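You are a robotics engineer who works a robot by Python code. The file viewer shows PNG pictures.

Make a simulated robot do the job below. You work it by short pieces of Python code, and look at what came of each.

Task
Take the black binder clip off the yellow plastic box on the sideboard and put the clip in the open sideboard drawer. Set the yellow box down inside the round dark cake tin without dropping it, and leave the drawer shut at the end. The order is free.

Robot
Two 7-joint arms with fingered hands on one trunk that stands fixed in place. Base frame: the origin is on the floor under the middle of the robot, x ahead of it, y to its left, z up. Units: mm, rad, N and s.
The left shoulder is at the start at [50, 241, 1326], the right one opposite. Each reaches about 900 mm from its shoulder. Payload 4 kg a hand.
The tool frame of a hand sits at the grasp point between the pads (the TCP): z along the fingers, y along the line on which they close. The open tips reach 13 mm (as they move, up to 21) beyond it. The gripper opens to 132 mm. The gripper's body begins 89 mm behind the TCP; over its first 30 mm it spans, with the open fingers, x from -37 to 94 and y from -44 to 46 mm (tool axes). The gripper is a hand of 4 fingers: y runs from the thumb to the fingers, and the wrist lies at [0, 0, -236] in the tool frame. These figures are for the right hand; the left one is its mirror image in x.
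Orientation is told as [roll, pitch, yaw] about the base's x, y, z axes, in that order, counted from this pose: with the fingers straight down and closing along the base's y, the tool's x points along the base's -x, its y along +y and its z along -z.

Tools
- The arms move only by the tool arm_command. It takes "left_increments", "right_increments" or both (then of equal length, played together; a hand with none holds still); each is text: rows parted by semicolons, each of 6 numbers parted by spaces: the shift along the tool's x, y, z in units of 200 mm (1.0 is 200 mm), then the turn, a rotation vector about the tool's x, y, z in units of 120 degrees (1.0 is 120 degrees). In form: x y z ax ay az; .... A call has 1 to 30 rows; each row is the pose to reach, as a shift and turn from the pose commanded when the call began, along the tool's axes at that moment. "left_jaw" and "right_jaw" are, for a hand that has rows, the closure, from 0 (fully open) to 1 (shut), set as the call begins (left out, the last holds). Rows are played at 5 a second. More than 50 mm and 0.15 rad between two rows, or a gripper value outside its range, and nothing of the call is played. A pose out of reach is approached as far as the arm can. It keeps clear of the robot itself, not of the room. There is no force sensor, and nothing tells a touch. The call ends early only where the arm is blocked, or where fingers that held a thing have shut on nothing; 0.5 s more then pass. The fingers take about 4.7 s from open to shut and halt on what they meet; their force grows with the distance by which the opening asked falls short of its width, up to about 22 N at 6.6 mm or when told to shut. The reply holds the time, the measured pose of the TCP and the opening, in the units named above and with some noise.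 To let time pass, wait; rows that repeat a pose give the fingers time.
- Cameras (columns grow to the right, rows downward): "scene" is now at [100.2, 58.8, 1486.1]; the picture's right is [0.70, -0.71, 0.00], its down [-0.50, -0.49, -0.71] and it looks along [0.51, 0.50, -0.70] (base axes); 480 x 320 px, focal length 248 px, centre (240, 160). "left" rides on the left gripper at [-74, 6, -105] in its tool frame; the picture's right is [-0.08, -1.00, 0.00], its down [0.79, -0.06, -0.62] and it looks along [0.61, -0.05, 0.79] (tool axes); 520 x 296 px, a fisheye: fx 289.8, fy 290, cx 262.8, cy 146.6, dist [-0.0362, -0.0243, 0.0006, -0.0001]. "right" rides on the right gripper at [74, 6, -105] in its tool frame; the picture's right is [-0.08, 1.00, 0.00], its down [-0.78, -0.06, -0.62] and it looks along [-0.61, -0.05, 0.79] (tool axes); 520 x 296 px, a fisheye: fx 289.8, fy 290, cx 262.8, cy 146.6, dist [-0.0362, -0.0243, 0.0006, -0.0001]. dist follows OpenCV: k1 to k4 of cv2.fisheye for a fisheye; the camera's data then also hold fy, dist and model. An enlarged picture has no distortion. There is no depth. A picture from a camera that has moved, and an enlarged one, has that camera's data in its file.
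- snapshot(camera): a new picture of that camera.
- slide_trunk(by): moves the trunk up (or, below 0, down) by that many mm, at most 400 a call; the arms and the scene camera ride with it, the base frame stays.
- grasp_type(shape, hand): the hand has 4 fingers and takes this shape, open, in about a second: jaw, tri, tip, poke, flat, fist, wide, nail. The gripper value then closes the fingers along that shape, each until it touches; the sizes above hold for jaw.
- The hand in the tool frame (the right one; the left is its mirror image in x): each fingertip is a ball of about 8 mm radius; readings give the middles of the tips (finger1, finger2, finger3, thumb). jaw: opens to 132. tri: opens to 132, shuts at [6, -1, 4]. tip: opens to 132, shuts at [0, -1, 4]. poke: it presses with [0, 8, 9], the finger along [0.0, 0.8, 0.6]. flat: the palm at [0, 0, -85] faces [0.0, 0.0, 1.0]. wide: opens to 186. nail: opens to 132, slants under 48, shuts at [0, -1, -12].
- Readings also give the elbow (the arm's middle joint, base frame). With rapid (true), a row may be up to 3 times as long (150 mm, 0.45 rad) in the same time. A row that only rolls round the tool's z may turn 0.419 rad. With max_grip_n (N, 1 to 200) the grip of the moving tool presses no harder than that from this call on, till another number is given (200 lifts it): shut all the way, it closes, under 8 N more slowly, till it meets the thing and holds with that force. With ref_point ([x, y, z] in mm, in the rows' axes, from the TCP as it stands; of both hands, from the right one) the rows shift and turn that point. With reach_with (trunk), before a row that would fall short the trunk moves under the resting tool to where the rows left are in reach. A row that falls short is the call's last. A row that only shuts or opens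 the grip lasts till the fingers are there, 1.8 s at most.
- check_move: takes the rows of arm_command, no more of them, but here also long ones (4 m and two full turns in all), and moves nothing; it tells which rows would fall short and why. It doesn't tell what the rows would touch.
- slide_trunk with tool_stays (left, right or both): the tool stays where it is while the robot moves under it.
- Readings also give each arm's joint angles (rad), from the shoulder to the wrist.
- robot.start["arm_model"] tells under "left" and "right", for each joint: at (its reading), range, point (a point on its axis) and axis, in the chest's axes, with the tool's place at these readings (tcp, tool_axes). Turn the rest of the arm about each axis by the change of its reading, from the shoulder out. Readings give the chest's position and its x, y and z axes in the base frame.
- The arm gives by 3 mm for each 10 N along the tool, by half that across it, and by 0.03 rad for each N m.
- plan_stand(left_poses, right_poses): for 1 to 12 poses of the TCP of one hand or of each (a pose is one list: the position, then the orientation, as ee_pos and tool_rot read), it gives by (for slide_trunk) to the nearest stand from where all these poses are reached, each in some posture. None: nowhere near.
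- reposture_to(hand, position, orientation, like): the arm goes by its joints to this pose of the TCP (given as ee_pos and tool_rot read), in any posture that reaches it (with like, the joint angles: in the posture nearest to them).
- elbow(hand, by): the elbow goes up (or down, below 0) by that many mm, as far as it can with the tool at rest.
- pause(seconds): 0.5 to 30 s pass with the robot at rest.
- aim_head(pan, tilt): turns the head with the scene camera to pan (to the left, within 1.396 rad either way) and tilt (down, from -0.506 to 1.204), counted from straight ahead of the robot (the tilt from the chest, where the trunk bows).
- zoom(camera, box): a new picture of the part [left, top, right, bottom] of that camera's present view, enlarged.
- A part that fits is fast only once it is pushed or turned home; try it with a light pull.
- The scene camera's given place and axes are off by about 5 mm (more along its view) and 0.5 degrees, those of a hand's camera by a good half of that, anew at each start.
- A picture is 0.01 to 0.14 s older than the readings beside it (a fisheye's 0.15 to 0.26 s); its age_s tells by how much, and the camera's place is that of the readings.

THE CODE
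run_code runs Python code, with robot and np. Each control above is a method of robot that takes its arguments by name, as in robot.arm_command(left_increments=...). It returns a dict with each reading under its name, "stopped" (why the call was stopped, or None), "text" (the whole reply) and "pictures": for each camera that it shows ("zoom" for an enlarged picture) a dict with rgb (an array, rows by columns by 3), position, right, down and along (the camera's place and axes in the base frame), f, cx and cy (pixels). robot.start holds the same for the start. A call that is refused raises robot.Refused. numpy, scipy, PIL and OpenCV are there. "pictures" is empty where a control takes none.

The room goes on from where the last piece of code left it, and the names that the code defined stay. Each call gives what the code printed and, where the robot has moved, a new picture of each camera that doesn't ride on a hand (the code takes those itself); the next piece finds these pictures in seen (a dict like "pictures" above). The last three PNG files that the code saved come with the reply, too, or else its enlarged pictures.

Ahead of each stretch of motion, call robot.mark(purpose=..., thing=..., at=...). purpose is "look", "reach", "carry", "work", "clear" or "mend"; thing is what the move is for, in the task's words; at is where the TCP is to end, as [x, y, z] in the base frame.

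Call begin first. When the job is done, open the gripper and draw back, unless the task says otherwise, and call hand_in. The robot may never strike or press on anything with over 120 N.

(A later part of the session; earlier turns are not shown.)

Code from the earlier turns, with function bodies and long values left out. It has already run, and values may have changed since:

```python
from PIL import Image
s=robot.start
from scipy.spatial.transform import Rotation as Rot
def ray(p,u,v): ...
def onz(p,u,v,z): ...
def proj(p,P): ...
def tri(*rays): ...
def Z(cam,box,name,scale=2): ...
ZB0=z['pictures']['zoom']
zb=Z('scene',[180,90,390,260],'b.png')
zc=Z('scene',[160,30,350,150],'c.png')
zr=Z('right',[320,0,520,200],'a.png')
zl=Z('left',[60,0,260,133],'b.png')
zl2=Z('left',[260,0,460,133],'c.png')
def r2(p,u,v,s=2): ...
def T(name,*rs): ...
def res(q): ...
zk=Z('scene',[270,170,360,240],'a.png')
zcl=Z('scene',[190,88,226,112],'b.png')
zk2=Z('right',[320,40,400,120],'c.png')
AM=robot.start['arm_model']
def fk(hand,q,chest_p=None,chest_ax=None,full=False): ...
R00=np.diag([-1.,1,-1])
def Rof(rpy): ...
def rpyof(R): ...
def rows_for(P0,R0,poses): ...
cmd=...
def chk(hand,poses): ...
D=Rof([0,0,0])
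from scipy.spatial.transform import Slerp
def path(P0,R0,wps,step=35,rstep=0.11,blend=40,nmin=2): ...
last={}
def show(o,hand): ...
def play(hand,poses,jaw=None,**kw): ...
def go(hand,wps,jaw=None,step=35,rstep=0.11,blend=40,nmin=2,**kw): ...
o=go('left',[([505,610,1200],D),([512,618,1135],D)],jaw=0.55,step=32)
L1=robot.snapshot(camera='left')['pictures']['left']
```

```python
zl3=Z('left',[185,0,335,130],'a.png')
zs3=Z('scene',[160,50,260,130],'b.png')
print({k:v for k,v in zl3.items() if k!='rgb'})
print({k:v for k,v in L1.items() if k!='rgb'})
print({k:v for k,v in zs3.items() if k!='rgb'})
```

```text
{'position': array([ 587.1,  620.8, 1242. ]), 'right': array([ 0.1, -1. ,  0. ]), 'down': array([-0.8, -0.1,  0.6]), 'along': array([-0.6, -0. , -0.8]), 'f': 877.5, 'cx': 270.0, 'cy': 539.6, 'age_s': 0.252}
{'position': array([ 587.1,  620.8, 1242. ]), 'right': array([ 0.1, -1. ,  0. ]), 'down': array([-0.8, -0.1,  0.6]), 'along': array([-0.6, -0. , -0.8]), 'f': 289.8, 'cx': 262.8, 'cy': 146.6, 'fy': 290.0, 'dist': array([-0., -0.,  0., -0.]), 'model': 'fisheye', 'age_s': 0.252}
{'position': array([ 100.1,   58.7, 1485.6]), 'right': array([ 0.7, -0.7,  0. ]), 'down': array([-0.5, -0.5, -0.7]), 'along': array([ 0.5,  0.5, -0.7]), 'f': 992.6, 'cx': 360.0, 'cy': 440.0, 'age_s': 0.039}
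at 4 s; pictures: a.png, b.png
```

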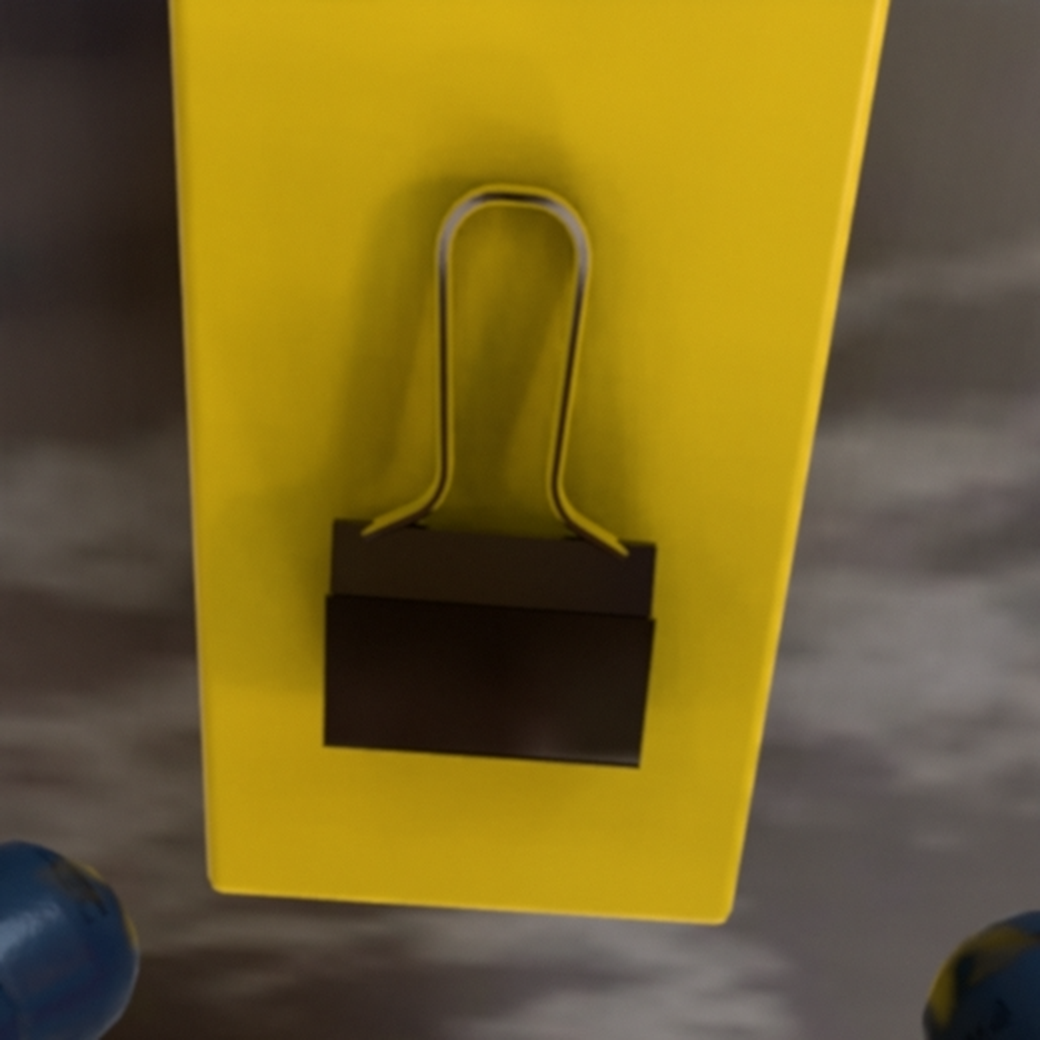

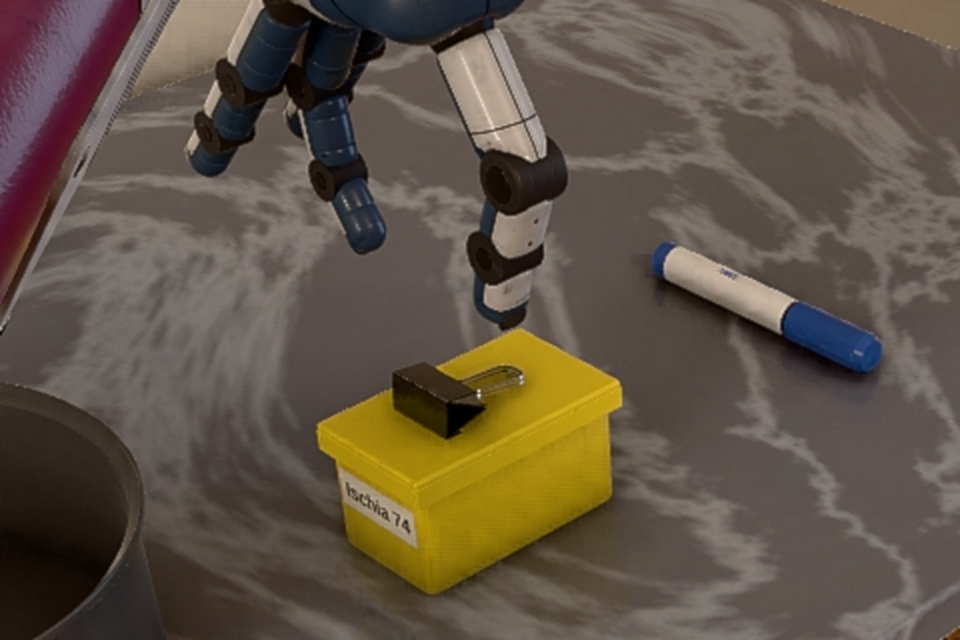

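```python
T('spine top +y',r2(zl3,325,745),r2(zcl,243,235))
T('spine top -y',r2(zl3,639,768),r2(zcl,420,335))
T('front top -y',r2(zl3,654,619),r2(zcl,524,297))
T('front top +y',r2(zl3,327,594),r2(zcl,347,196))
T('mouth -y',r2(zl3,656,544),r2(zcl,555,345))
T('lid -x-y',r2(zl3,731,925),r2(zcl,322,610),r2(zl,775,111))
T('lid -x+y',r2(zl3,210,891),ray(ZB0,131.5,150),r2(zl,578,92))
T('lid -x-y  LL',r2(zl3,731,925),r2(zl,775,111))
T('lid -x+y LL',r2(zl3,210,891),r2(zl,578,92))
T('wire end',r2(zl3,516,195),r2(zr,979,519),r2(zcl,652,217))
for h in(1074,1078,1082):
    pts=[onz(zl3,u/2,v/2,h) for u,v in[(325,745),(639,768),(654,619),(327,594)]];print(h,np.mean(pts,0),np.linalg.norm(pts[0]-pts[1]),np.degrees(np.arctan2(*(pts[0]-pts[1])[:2])))
o=last['left'];tips=np.array(o['left_ee_pos'])+np.array(o['left_fingertips'])@Rof(o['left_tool_rot']).T
print(tips);print(proj(zs3,tips)*2);print(proj(L1,tips)*2);print(proj(zl3,tips)*2)
```

```text
spine top +y [ 503.   634.8 1079.3] [1.7 1.7]
spine top -y [ 502.9  602.6 1079.4] [1.7 1.7]
front top -y [ 518.4  602.7 1077.6] [1.8 1.8]
front top +y [ 518.5  634.8 1077.8] [1.7 1.7]
mouth -y [ 522.6  602.7 1069.3] [1.5 1.5]
lid -x-y [ 473.8  588.3 1063. ] [1.  2.2 1.4]
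lid -x+y [ 474.1  651.  1063.1] [1.2 3.  2.1]
lid -x-y  LL [ 473.5  589.  1064.5] [0.3 0.3]
lid -x+y LL [ 473.5  651.7 1064.8] [0.7 0.7]
wire end [ 553.1  619.2 1066.1] [1.6 1.  0.7]
1074 [ 507.2  619.9 1074. ] 33.43941190451518 0.2552884830762264
1078 [ 509.1  619.9 1078. ] 32.643235430598075 0.2552884830762437
1082 [ 511.  620. 1082.] 31.84705895668108 0.2552884830762609
[[ 534.2  716.8 1147.5]
 [ 512.1  653.3 1131.2]
 [ 488.5  717.  1146.8]
 [ 511.5  577.  1133.3]]
[[299.2 112.9]
 [360.6 223.5]
 [203.1 151.3]
 [491.  288.2]]
[[ 95.  195.9]
 [362.4 244.2]
 [146.5 340.1]
 [683.8 271.8]]
[[-1175.6   691.9]
 [   29.4   926. ]
 [ -849.8  1251.1]
 [ 1033.1  1012.5]]
at 4 s; pictures: none, as the robot has not moved
```

```python
cmd['left']=(np.array([512.3,615.0,1136.6]),D)
robot.mark(purpose='reach',thing='black binder clip',at=[511.5,620,1077.5])
o=go('left',[([511.5,620,1077.5],D)],jaw=0.63,step=20)
o=play('left',[cmd['left']],jaw=1.0,max_grip_n=8)
zl4=Z('left',[160,30,360,200],'a.png')
zs4=Z('scene',[170,70,250,130],'b.png')
```

```text
5 rows; error [0.3 1.4 0.6]
stopped None t 5.3
  ee_pos [511.8, 621.4, 1078.1]
  tool_rot [0.001, -0.003, -0.002]
  finger_gap 49.2
  fingertips [[-23.3, 97.2, -6.9], [0.8, 31.4, 4.5], [22.8, 97.4, -6.9], [-0.2, -33.9, 3.1]]
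  joint angles [1.984, 0.333, -0.848, 1.077, 0.733, -1.112, 0.518]
  elbow [348.5, 373.3, 1433.2]
  chest [29.6, -1.2, 1324.8]
1 rows; error [0.6 0.5 1.3]
stopped None t 6.9
  ee_pos [512.1, 620.5, 1078.8]
  tool_rot [0.004, -0.002, -0.002]
  finger_gap 41.3
  fingertips [[-23.0, 91.8, -3.7], [0.1, 30.6, 5.1], [22.8, 91.7, -3.8], [-0.1, -27.6, 3.4]]
  joint angles [1.984, 0.333, -0.848, 1.079, 0.731, -1.112, 0.518]
  elbow [348.5, 373.3, 1433.2]
  chest [29.4, -1.2, 1324.8]
at 7 s; pictures: scene, a.png, b.png
```

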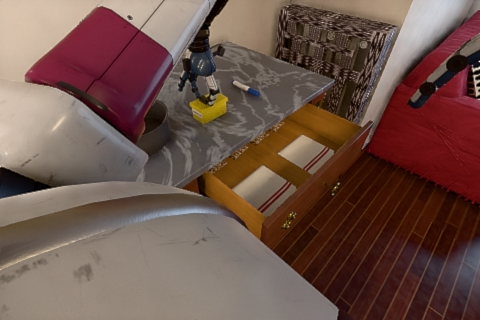

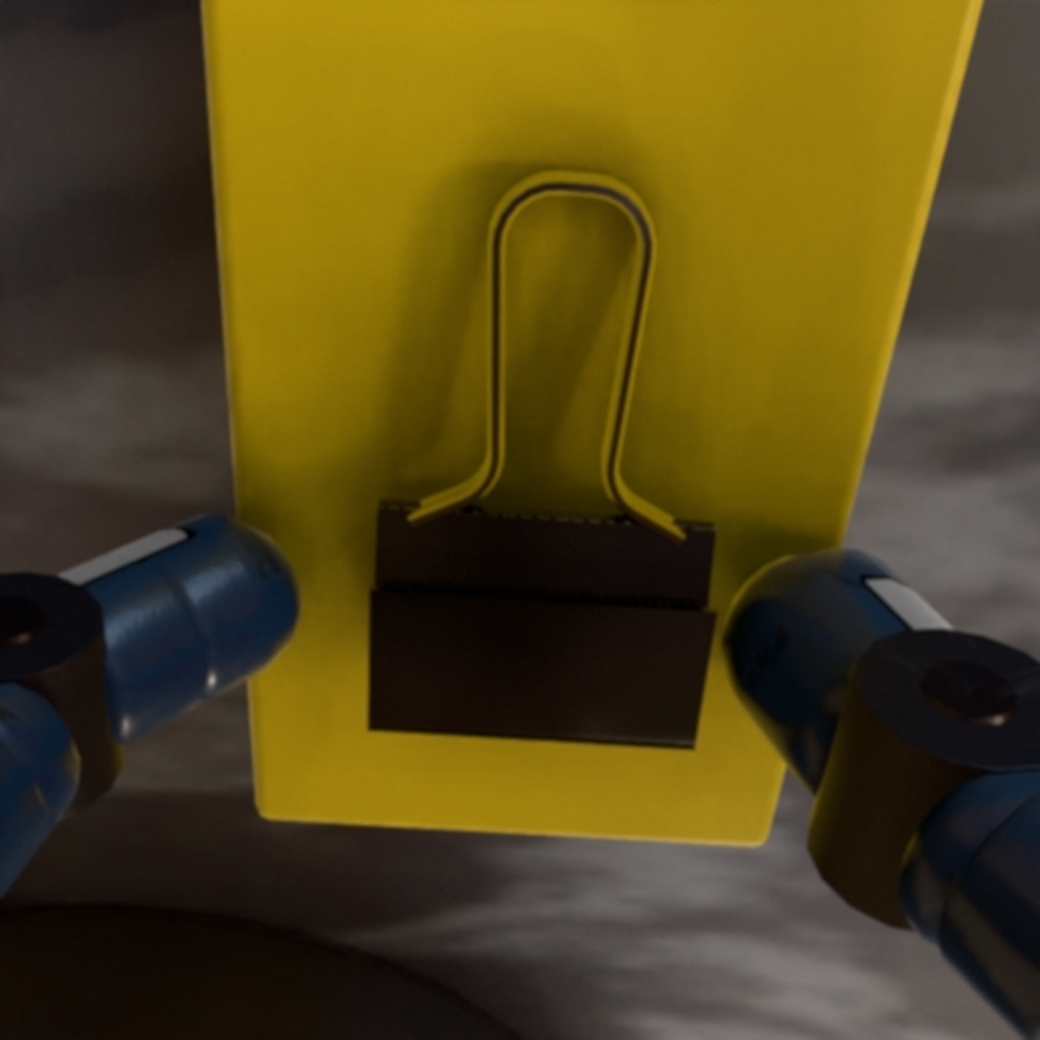

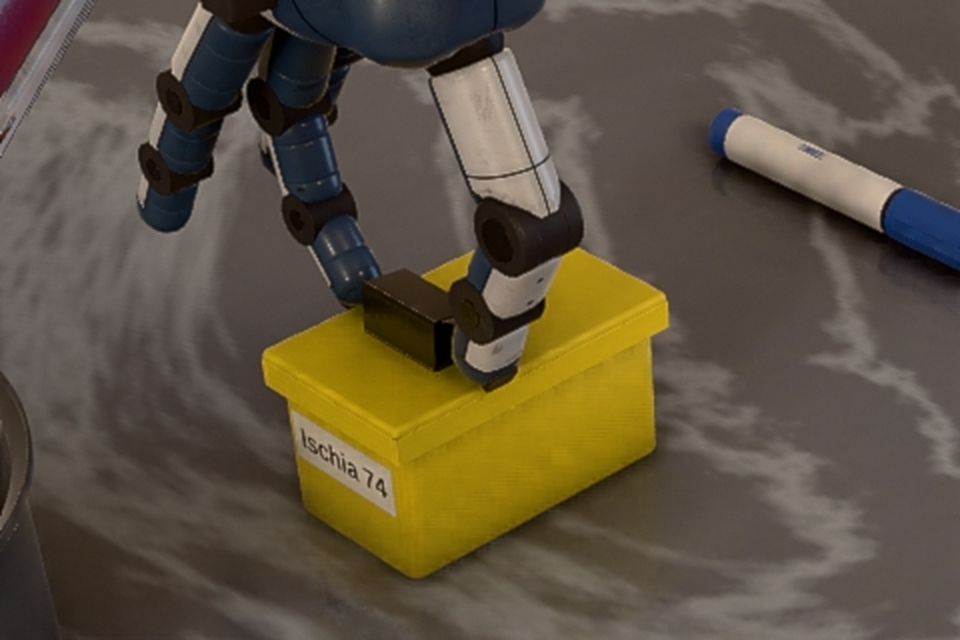

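```python
T('lid -x-y',r2(zl3,731,925),r2(zl4,768,846),r2(zl,775,111))
T('lid -x+y',r2(zl3,210,891),r2(zl4,257,820),r2(zl,578,92))
T('lid -x-y',r2(zl3,731,925),r2(zl4,768,846))
T('lid -x+y',r2(zl3,210,891),r2(zl4,257,820))
T('spine top +y',r2(zl3,325,745),r2(zl4,370,730))
T('spine top -y',r2(zl3,639,768),r2(zl4,695,748))
for h in(1078,1080,1082):
    pts=[onz(zl4,u/2,v/2,h) for u,v in[(370,730),(695,748),(716,612),(371,590)]];print(h,np.mean(pts,0),np.linalg.norm(pts[0]-pts[1]))
print(zl4['position'])
o=last['left'];tips=np.array(o['left_ee_pos'])+np.array(o['left_fingertips'])@Rof(o['left_tool_rot']).T
print(tips);print(proj(zl4,tips)*2);print(proj(zs4,tips)*2)
print(o['text'])
zs5=Z('scene',[192,86,222,110],'b.png')
zl5=Z('left',[200,90,330,170],'a.png')
```

```text
lid -x-y [ 473.5  589.1 1065.5] [0.7 0.6 0.1]
lid -x+y [ 473.7  651.2 1066.4] [1.  0.6 0.7]
lid -x-y [ 476.4  590.  1069.2] [0.4 0.4]
lid -x+y [ 478.5  649.7 1072.2] [0. 0.]
spine top +y [ 506.3  635.3 1088.2] [0.1 0.1]
spine top -y [ 505.1  604.7 1086.3] [0.3 0.3]
1078 [ 506.4  619.9 1078. ] 33.263617336853066
1080 [ 507.9  620.  1080. ] 32.63002462567487
1082 [ 509.4  620.1 1082. ] 31.996431914496686
[ 585.9  625.9 1183. ]
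[[ 535.3  712.2 1082.9]
 [ 512.1  651.1 1073.8]
 [ 489.5  712.2 1082.9]
 [ 512.2  592.9 1075.3]]
[[-597.3  346.3]
 [ 222.6  579.7]
 [-394.8  778.3]
 [ 817.8  626.6]]
[[281.3 141.9]
 [349.5 266.1]
 [161.1 194. ]
 [476.2 334.7]]
time: 6.9
left_ee_pos: [512.1, 620.5, 1078.8]
left_tool_rot: [0.004, -0.002, -0.002]
left_finger_gap: 41.3
left_shape: tip
left_fingertips: [[-23.0, 91.8, -3.7], [0.1, 30.6, 5.1], [22.8, 91.7, -3.8], [-0.1, -27.6, 3.4]]
left_joint angles: [1.984, 0.333, -0.848, 1.079, 0.731, -1.112, 0.518]
left_elbow: [348.5, 373.3, 1433.2]
right_ee_pos: [459.6, 20.4, 1325.5]
right_tool_rot: [0.001, 0.0, -0.001]
right_finger_gap: 131.8
right_shape: jaw
right_fingertips: [[23.1, 74.1, 4.8], [-0.8, 73.3, 4.9], [-22.9, 74.1, 4.5], [-0.2, -74.6, 4.0]]
right_joint angles: [2.566, 0.003, 0.888, 1.415, -0.449, -1.361, -0.67]
right_elbow: [252.1, -216.9, 1602.2]
left joints allow a turn about the tool's z of: [4.189, -2.618]
trunk travel left (down, up): [-337.0, 14.0]
chest position: [29.4, -1.2, 1324.8]
chest axes: [[1.0, 0.0, -0.0002], [0.0, 1.0, 0.0003], [0.0002, -0.0003, 1.0]]
head pan, tilt: [0.775, 0.782]
at 7 s; pictures: b.png, a.png
```

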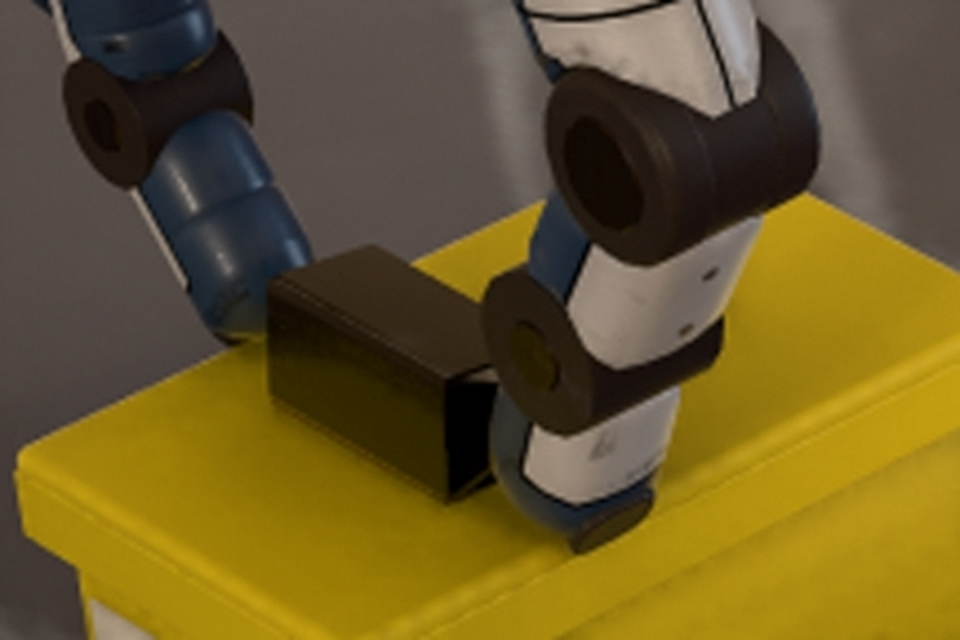

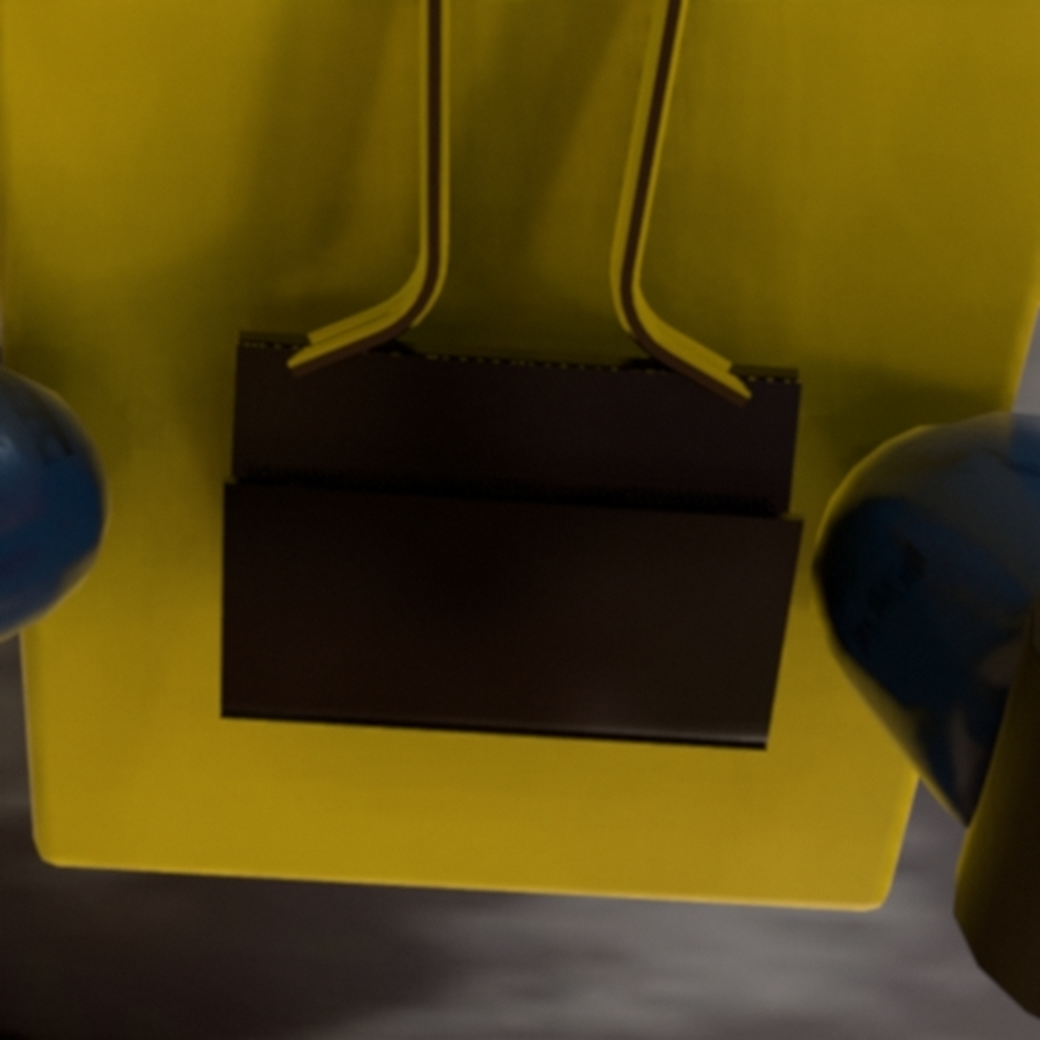

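```python
robot.mark(purpose='reach',thing='black binder clip',at=[511,620,1080.7])
o=play('left',[(np.array([511,620,1080.7]),D)]*3,jaw=1.0,max_grip_n=8)
zs5=Z('scene',[192,86,222,110],'b.png')
zl5=Z('left',[200,90,330,170],'a.png')
```

```text
3 rows; error [ 0.4  0.8 -1.1]
stopped None t 7.6
  ee_pos [511.4, 620.8, 1079.6]
  tool_rot [0.0, 0.0, 0.001]
  finger_gap 40.8
  fingertips [[-23.1, 83.6, 2.2], [0.1, 30.6, 5.1], [24.0, 83.1, 1.7], [-0.1, -27.6, 3.4]]
  joint angles [1.988, 0.335, -0.85, 1.079, 0.73, -1.115, 0.518]
  elbow [348.7, 374.1, 1434.7]
  chest [29.6, -0.9, 1324.8]
at 8 s; pictures: scene, b.png, a.png
```

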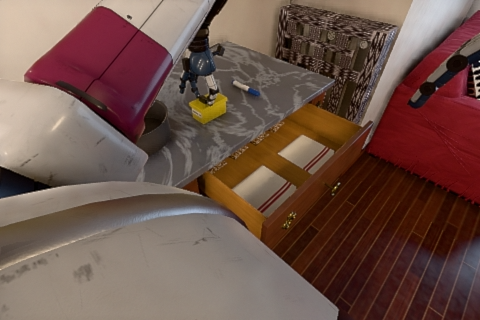

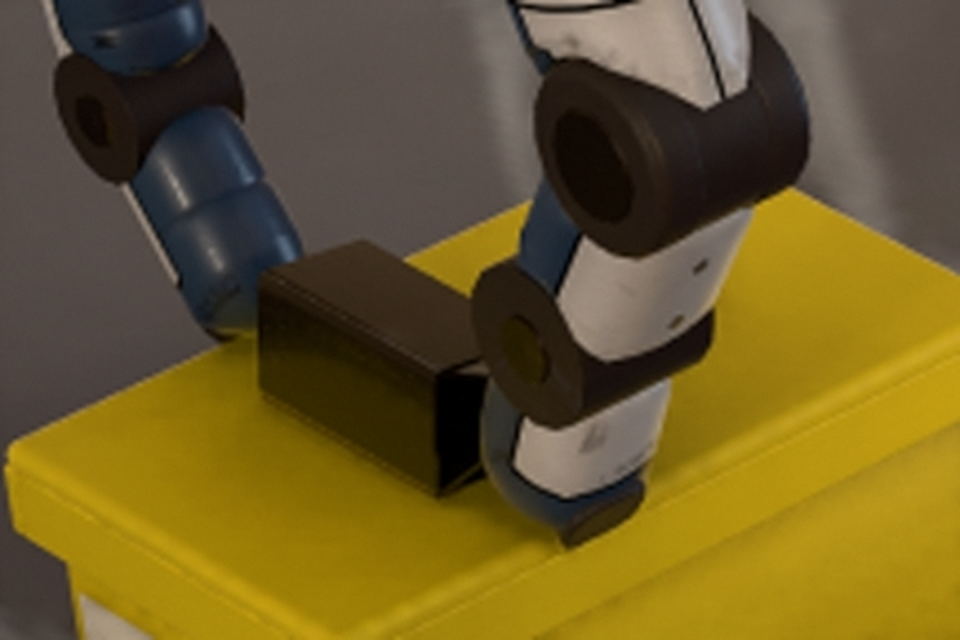

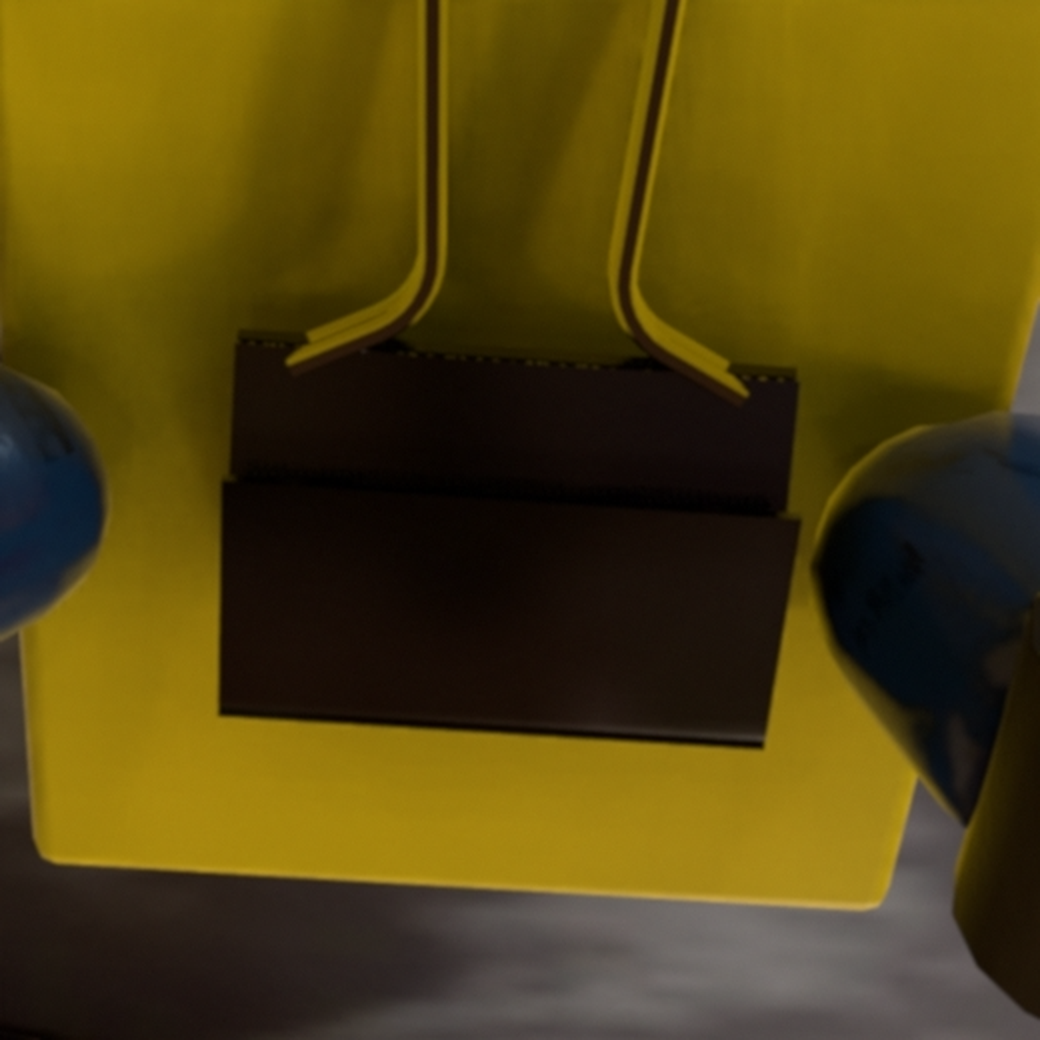

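```python
robot.mark(purpose='mend',thing='black binder clip',at=[510.5,619.5,1082.7])
o=play('left',[(np.array([511,620,1080.7]),D),(np.array([511,620,1081.0]),D),(np.array([510.5,619.5,1082.7]),D)],jaw=0.65)
zs6=Z('scene',[192,86,222,110],'b.png')
zl6=Z('left',[200,90,330,170],'a.png')
print(zl6['position'],zl5['position'])
```

```text
3 rows; error [-0.2  1.9 -1.4]
stopped None t 9.3
  ee_pos [510.3, 621.4, 1081.3]
  tool_rot [0.0, 0.0, 0.001]
  finger_gap 45.8
  fingertips [[-22.8, 101.6, -11.9], [0.1, 30.6, 5.1], [23.4, 101.6, -11.7], [0.0, -32.5, 3.9]]
  joint angles [1.995, 0.333, -0.852, 1.087, 0.728, -1.115, 0.515]
  elbow [346.6, 372.8, 1437.5]
  chest [29.8, -0.8, 1324.8]
[ 585.   626.5 1186.3] [ 585.4  627.6 1184.6]
at 9 s; pictures: scene, b.png, a.png
```

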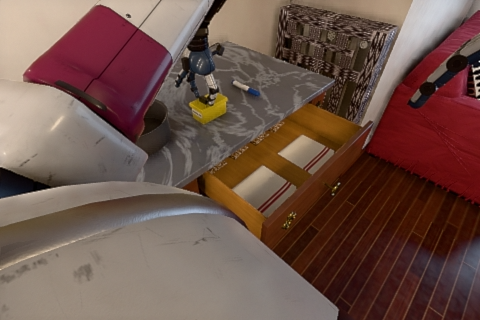

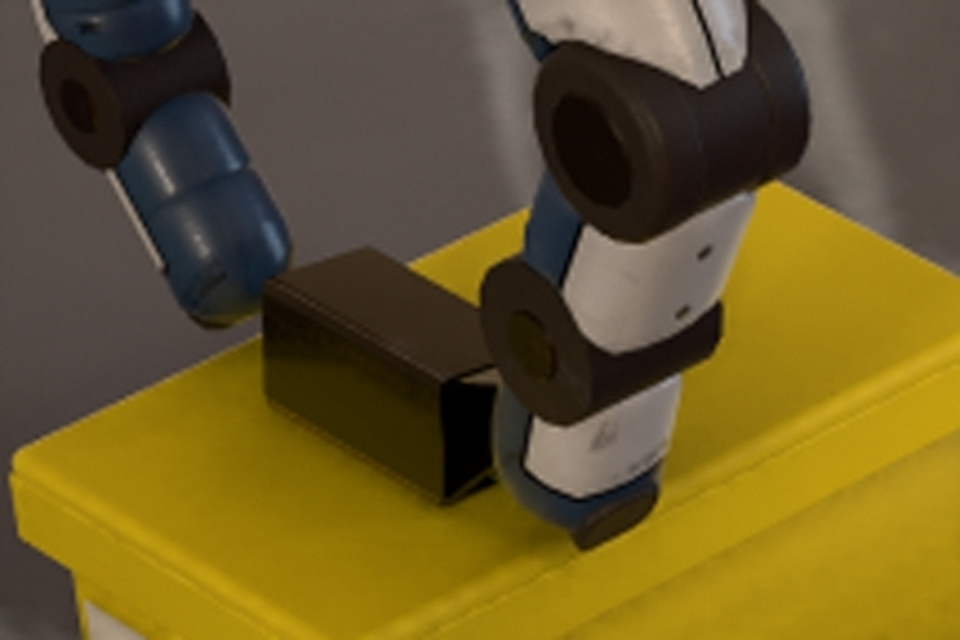

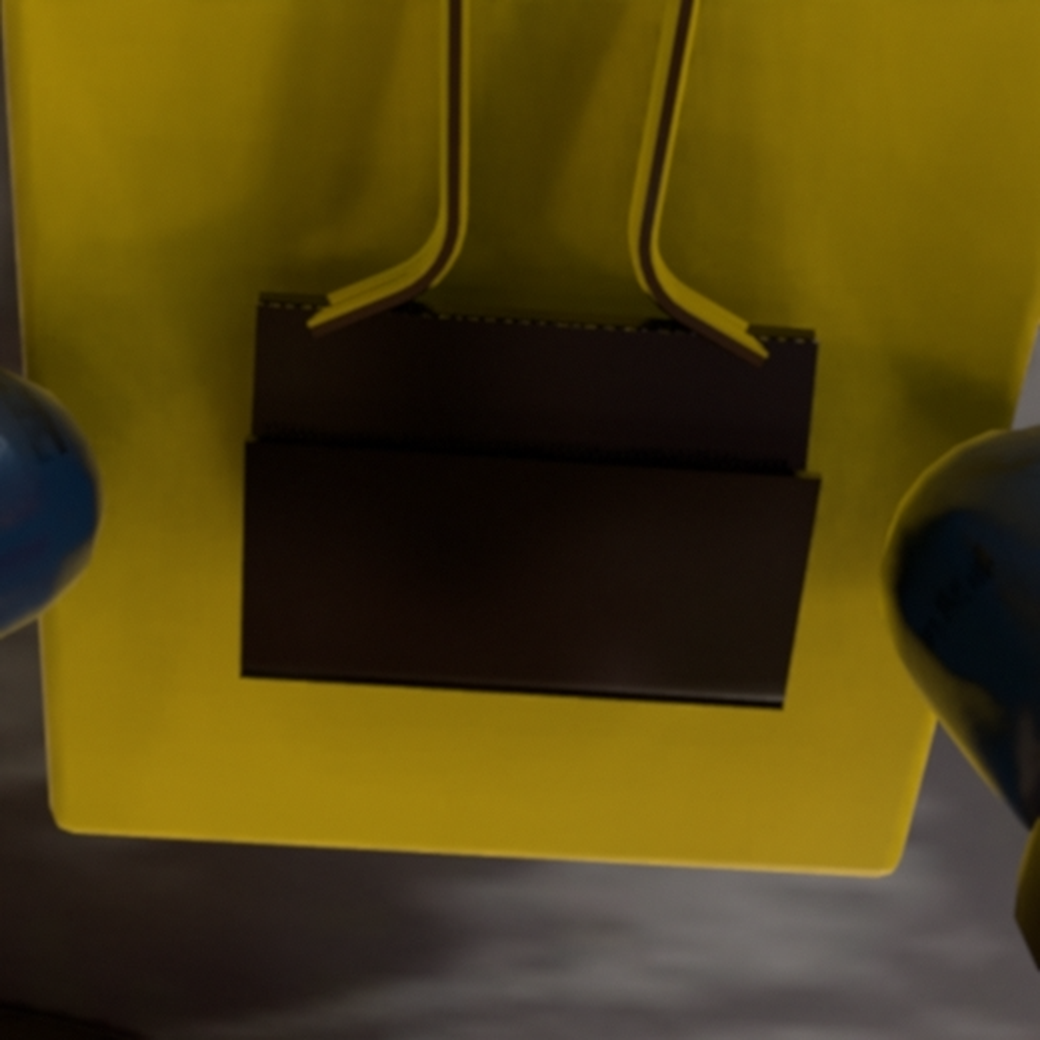

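```python
for h in(1080,1082):
    pts=[onz(zl6,u/2,v/2,h) for u,v in[(241,677),(784,709),(821,476),(246,441)]];print(h,np.mean(pts,0),np.linalg.norm(pts[0]-pts[1]))
robot.mark(purpose='reach',thing='black binder clip',at=[510.5,620,1082])
o=play('left',[(np.array([510.5,618.5,1082.9]),D)]*4,jaw=1.0,max_grip_n=8)
zs7=Z('scene',[192,86,222,110],'b.png')
zl7=Z('left',[200,90,330,170],'a.png')
```

```text
1080 [ 507.6  619.3 1080. ] 33.25158748624324
1082 [ 509.1  619.5 1082. ] 32.625969659597125
4 rows; error [-0.8  1.8 -1.5]
stopped None t 10.6
  ee_pos [509.7, 620.3, 1081.4]
  tool_rot [0.0, 0.0, 0.001]
  finger_gap 28.8
  fingertips [[-23.3, 98.9, -8.6], [-0.4, 21.3, 5.7], [22.6, 99.2, -8.8], [-0.8, -23.8, 4.3]]
  joint angles [1.998, 0.328, -0.852, 1.098, 0.728, -1.11, 0.513]
  elbow [349.5, 372.8, 1439.1]
  chest [29.7, -0.7, 1324.8]
at 11 s; pictures: scene, b.png, a.png
```

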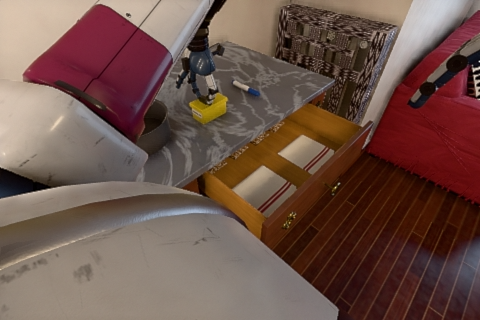

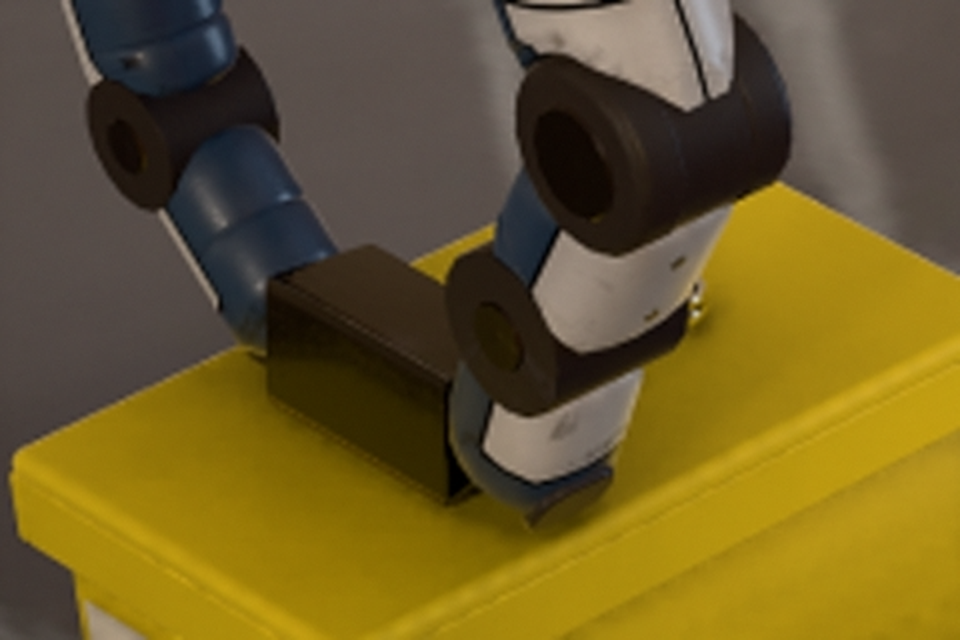

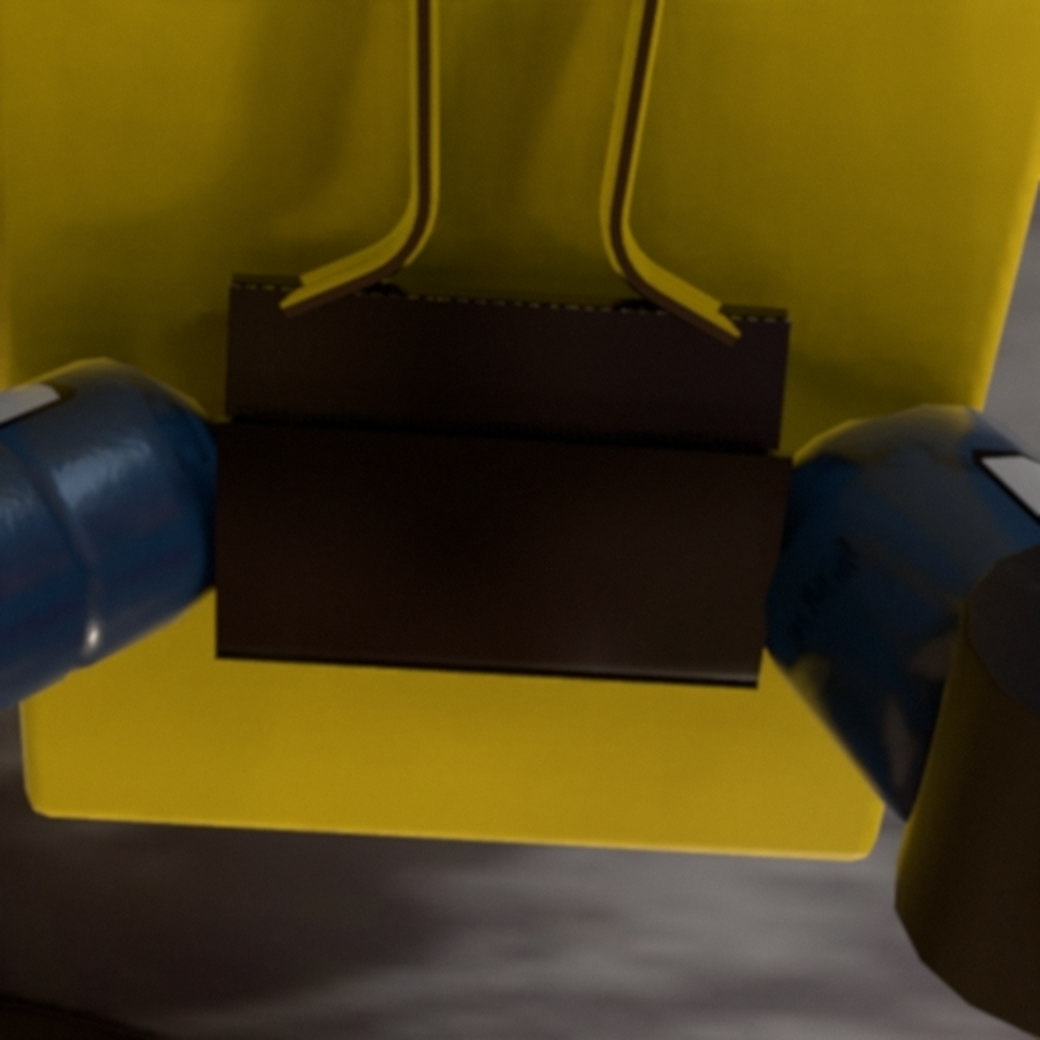

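```python
cmd['left']=(np.array([510.2,620.2,1081.5]),D)
robot.mark(purpose='carry',thing='black binder clip',at=[624,322,866])
o=go('left',[([510.2,620.2,1135],D),([624,322,1100],D),([624,322,935],D)],step=34,blend=55)
L2=robot.snapshot(camera='left')['pictures']['left']
Image.fromarray(L2['rgb']).resize((1040,592)).save('a.png')
zs8=Z('scene',[220,120,340,210],'b.png')
zl8=Z('left',[110,0,410,296],'c.png')
```

```text
18 rows; error [-0.8 -0.1  0.7]
stopped None t 14.8
  ee_pos [623.2, 321.9, 935.7]
  tool_rot [0.0, 0.0, 0.001]
  finger_gap 28.9
  fingertips [[-22.8, 79.0, 4.4], [-0.4, 21.3, 5.7], [23.3, 78.9, 4.4], [0.1, -22.6, 2.2]]
  joint angles [1.707, -0.194, -0.674, 1.072, 0.927, -0.925, 0.977]
  elbow [390.7, 195.5, 1347.2]
  chest [29.1, -0.8, 1324.9]
at 15 s; pictures: scene, a.png, b.png, c.png
```

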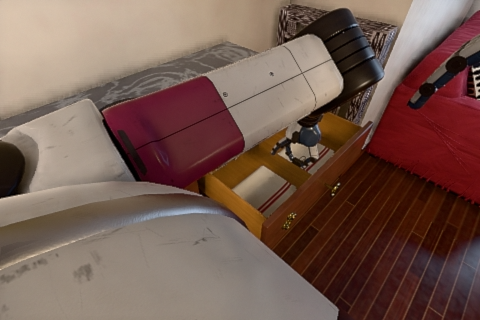

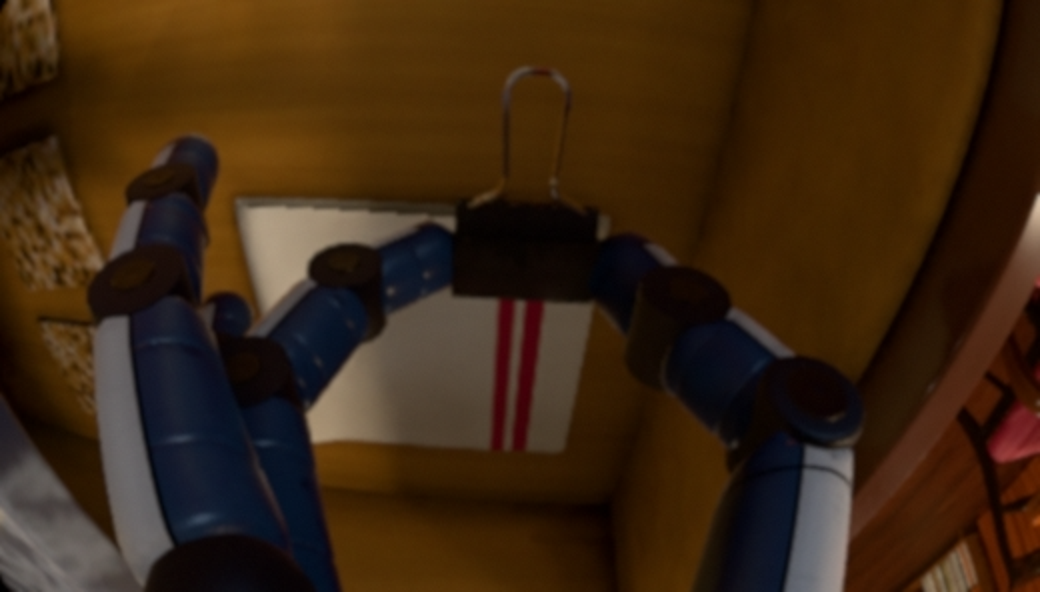

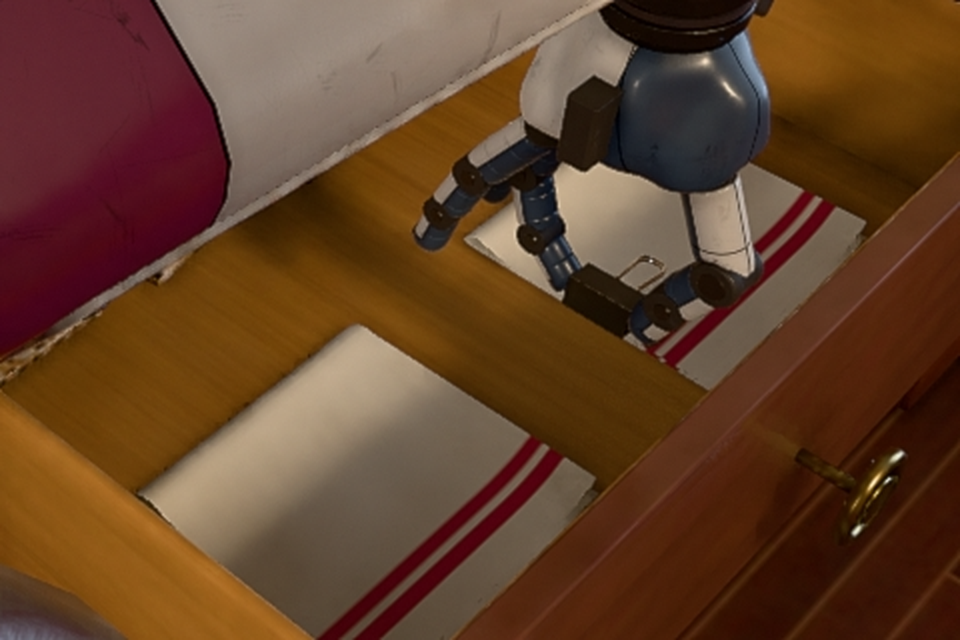

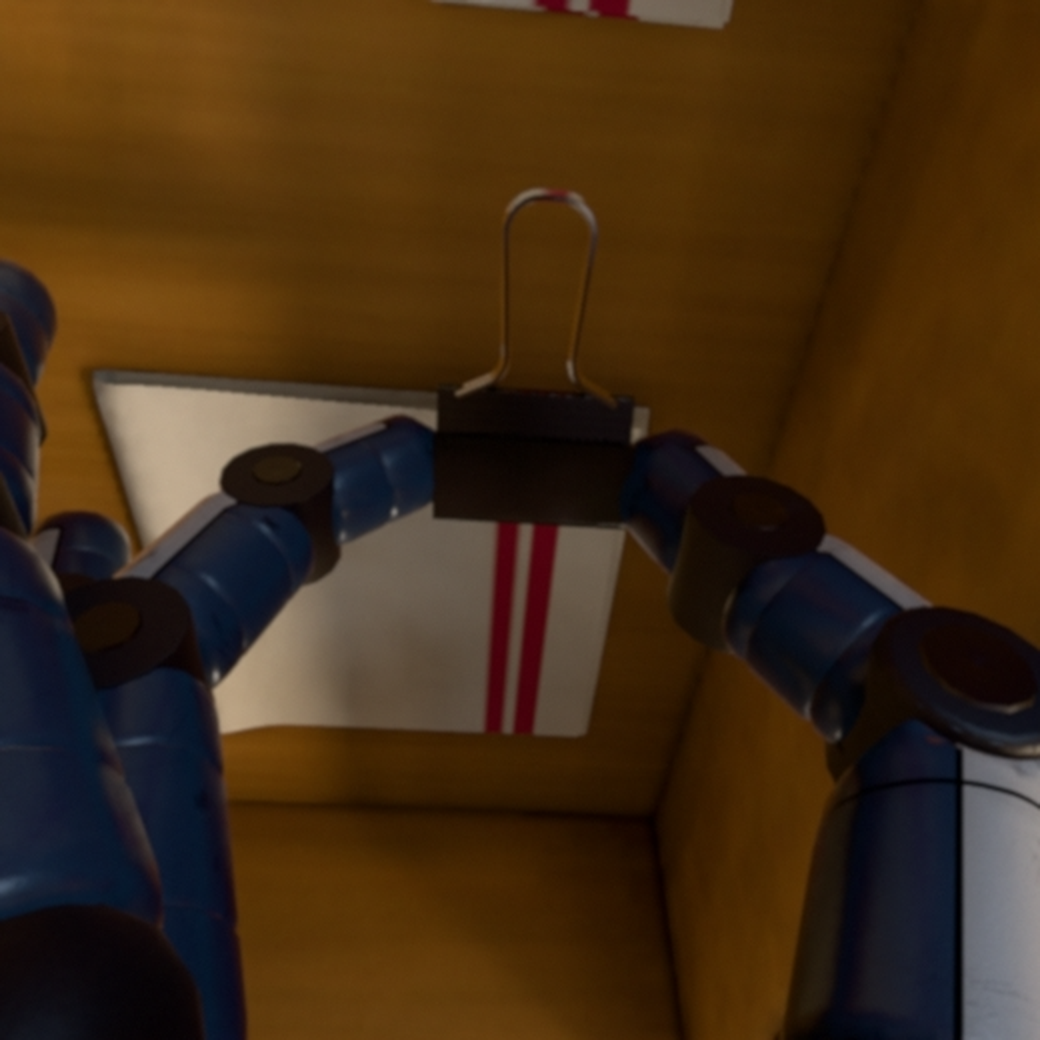

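```python
T('floor corner',r2(zl8,655,816),r2(zl2,452,365))
T('t1 -x-y',r2(zl8,586,737),r2(zl2,420,238))
T('t1 stripe',r2(zl8,492,733),r2(zl2,350,232))
T('t1 stripe2',r2(zl8,522,734),r2(zl2,373,234))
T('t1 stripe w right',r2(zl8,492,733),r2(zr,282,295))
T('t1 +x+y top',r2(zl8,103,383),r2(zs8,357,324),r2(zr,368,500))
T('t1 +x-y',r2(zl8,649,410),r2(zs8,596,478))
T('coaster1 +x',r2(L2,40,320),r2(zr,538,382))
T('coaster2 +x',r2(L2,57,137),r2(zr,472,533))
for h in(846,850,854):
    print(h,[onz(zl8,u/2,v/2,h) for u,v in[(655,816),(780,440),(925,20),(95,370),(727,27)]])
zs9=Z('scene',[280,165,310,190],'b.png')
zl9=Z('left',[100,70,180,130],'c.png')
```

```text
floor corner [384.  249.1 850. ] [1.1 1.1]
t1 -x-y [439.7 286.  851.2] [0.6 0.6]
t1 stripe [439.5 322.8 851.4] [0.3 0.3]
t1 stripe2 [439.6 310.9 851.3] [0.2 0.2]
t1 stripe w right [442.7 321.6 853. ] [1.2 1.2]
t1 +x+y top [590.6 429.  858.5] [1.5 4.2 2.9]
t1 +x-y [591.6 285.6 855.5] [1.2 1.2]
coaster1 +x [525.1 555.1 862.9] [26.2 26.2]
coaster2 +x [627.5 530.  859.5] [0.7 0.7]
846 [array([376.8, 246.2, 846. ]), array([578.5, 244.5, 846. ]), array([684. , 242.4, 846. ]), array([586.4, 439. , 846. ]), array([679.6, 283.9, 846. ])]
850 [array([383.4, 247.9, 850. ]), array([581. , 246.2, 850. ]), array([684.3, 244.2, 850. ]), array([588.7, 436.7, 850. ]), array([679.9, 284.7, 850. ])]
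854 [array([390. , 249.5, 854. ]), array([583.4, 247.9, 854. ]), array([684.6, 245.9, 854. ]), array([590.9, 434.4, 854. ]), array([680.3, 285.6, 854. ])]
at 15 s; pictures: b.png, c.png
```

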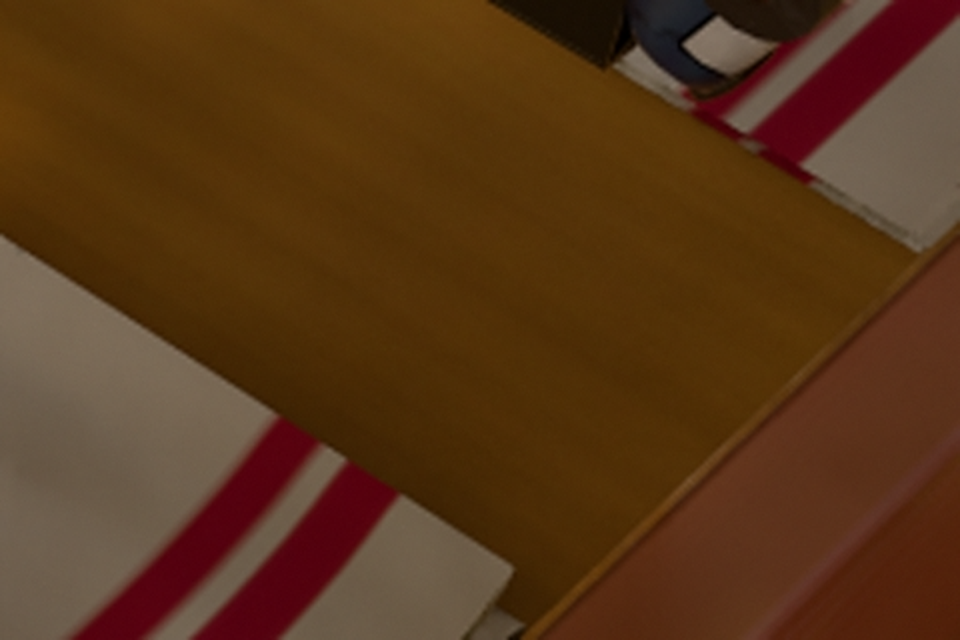

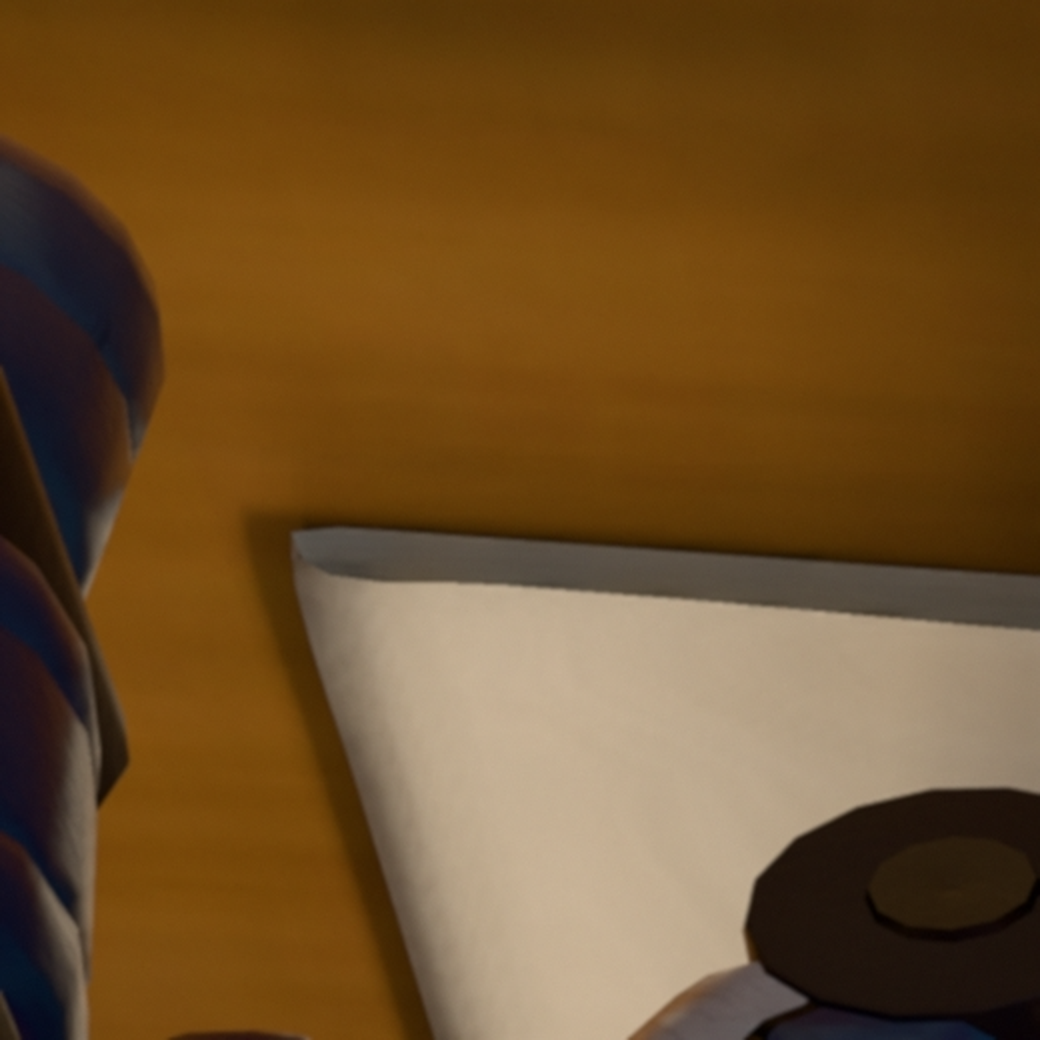

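```python
robot.mark(purpose='carry',thing='black binder clip',at=[627,327,867])
o=go('left',[([627.5,327,866.5],D)],step=20)
zl10=Z('left',[110,0,410,296],'a.png')
zs10=Z('scene',[265,150,310,190],'b.png')
print(zl10['position'],zl8['position'])
```

```text
6 rows; error [0.9 0.1 0.6]
stopped None t 16.2
  ee_pos [628.4, 327.1, 867.1]
  tool_rot [0.0, 0.002, 0.001]
  finger_gap 28.9
  fingertips [[-22.8, 79.0, 4.4], [-0.4, 21.3, 5.7], [23.3, 78.9, 4.4], [0.1, -22.6, 2.2]]
  joint angles [1.529, -0.12, -0.668, 0.866, 0.908, -0.894, 1.047]
  elbow [390.3, 220.9, 1288.9]
  chest [29.2, -0.5, 1324.8]
[703.3 334.2 972. ] [ 697.8  326.7 1040.8]
at 16 s; pictures: scene, a.png, b.png
```

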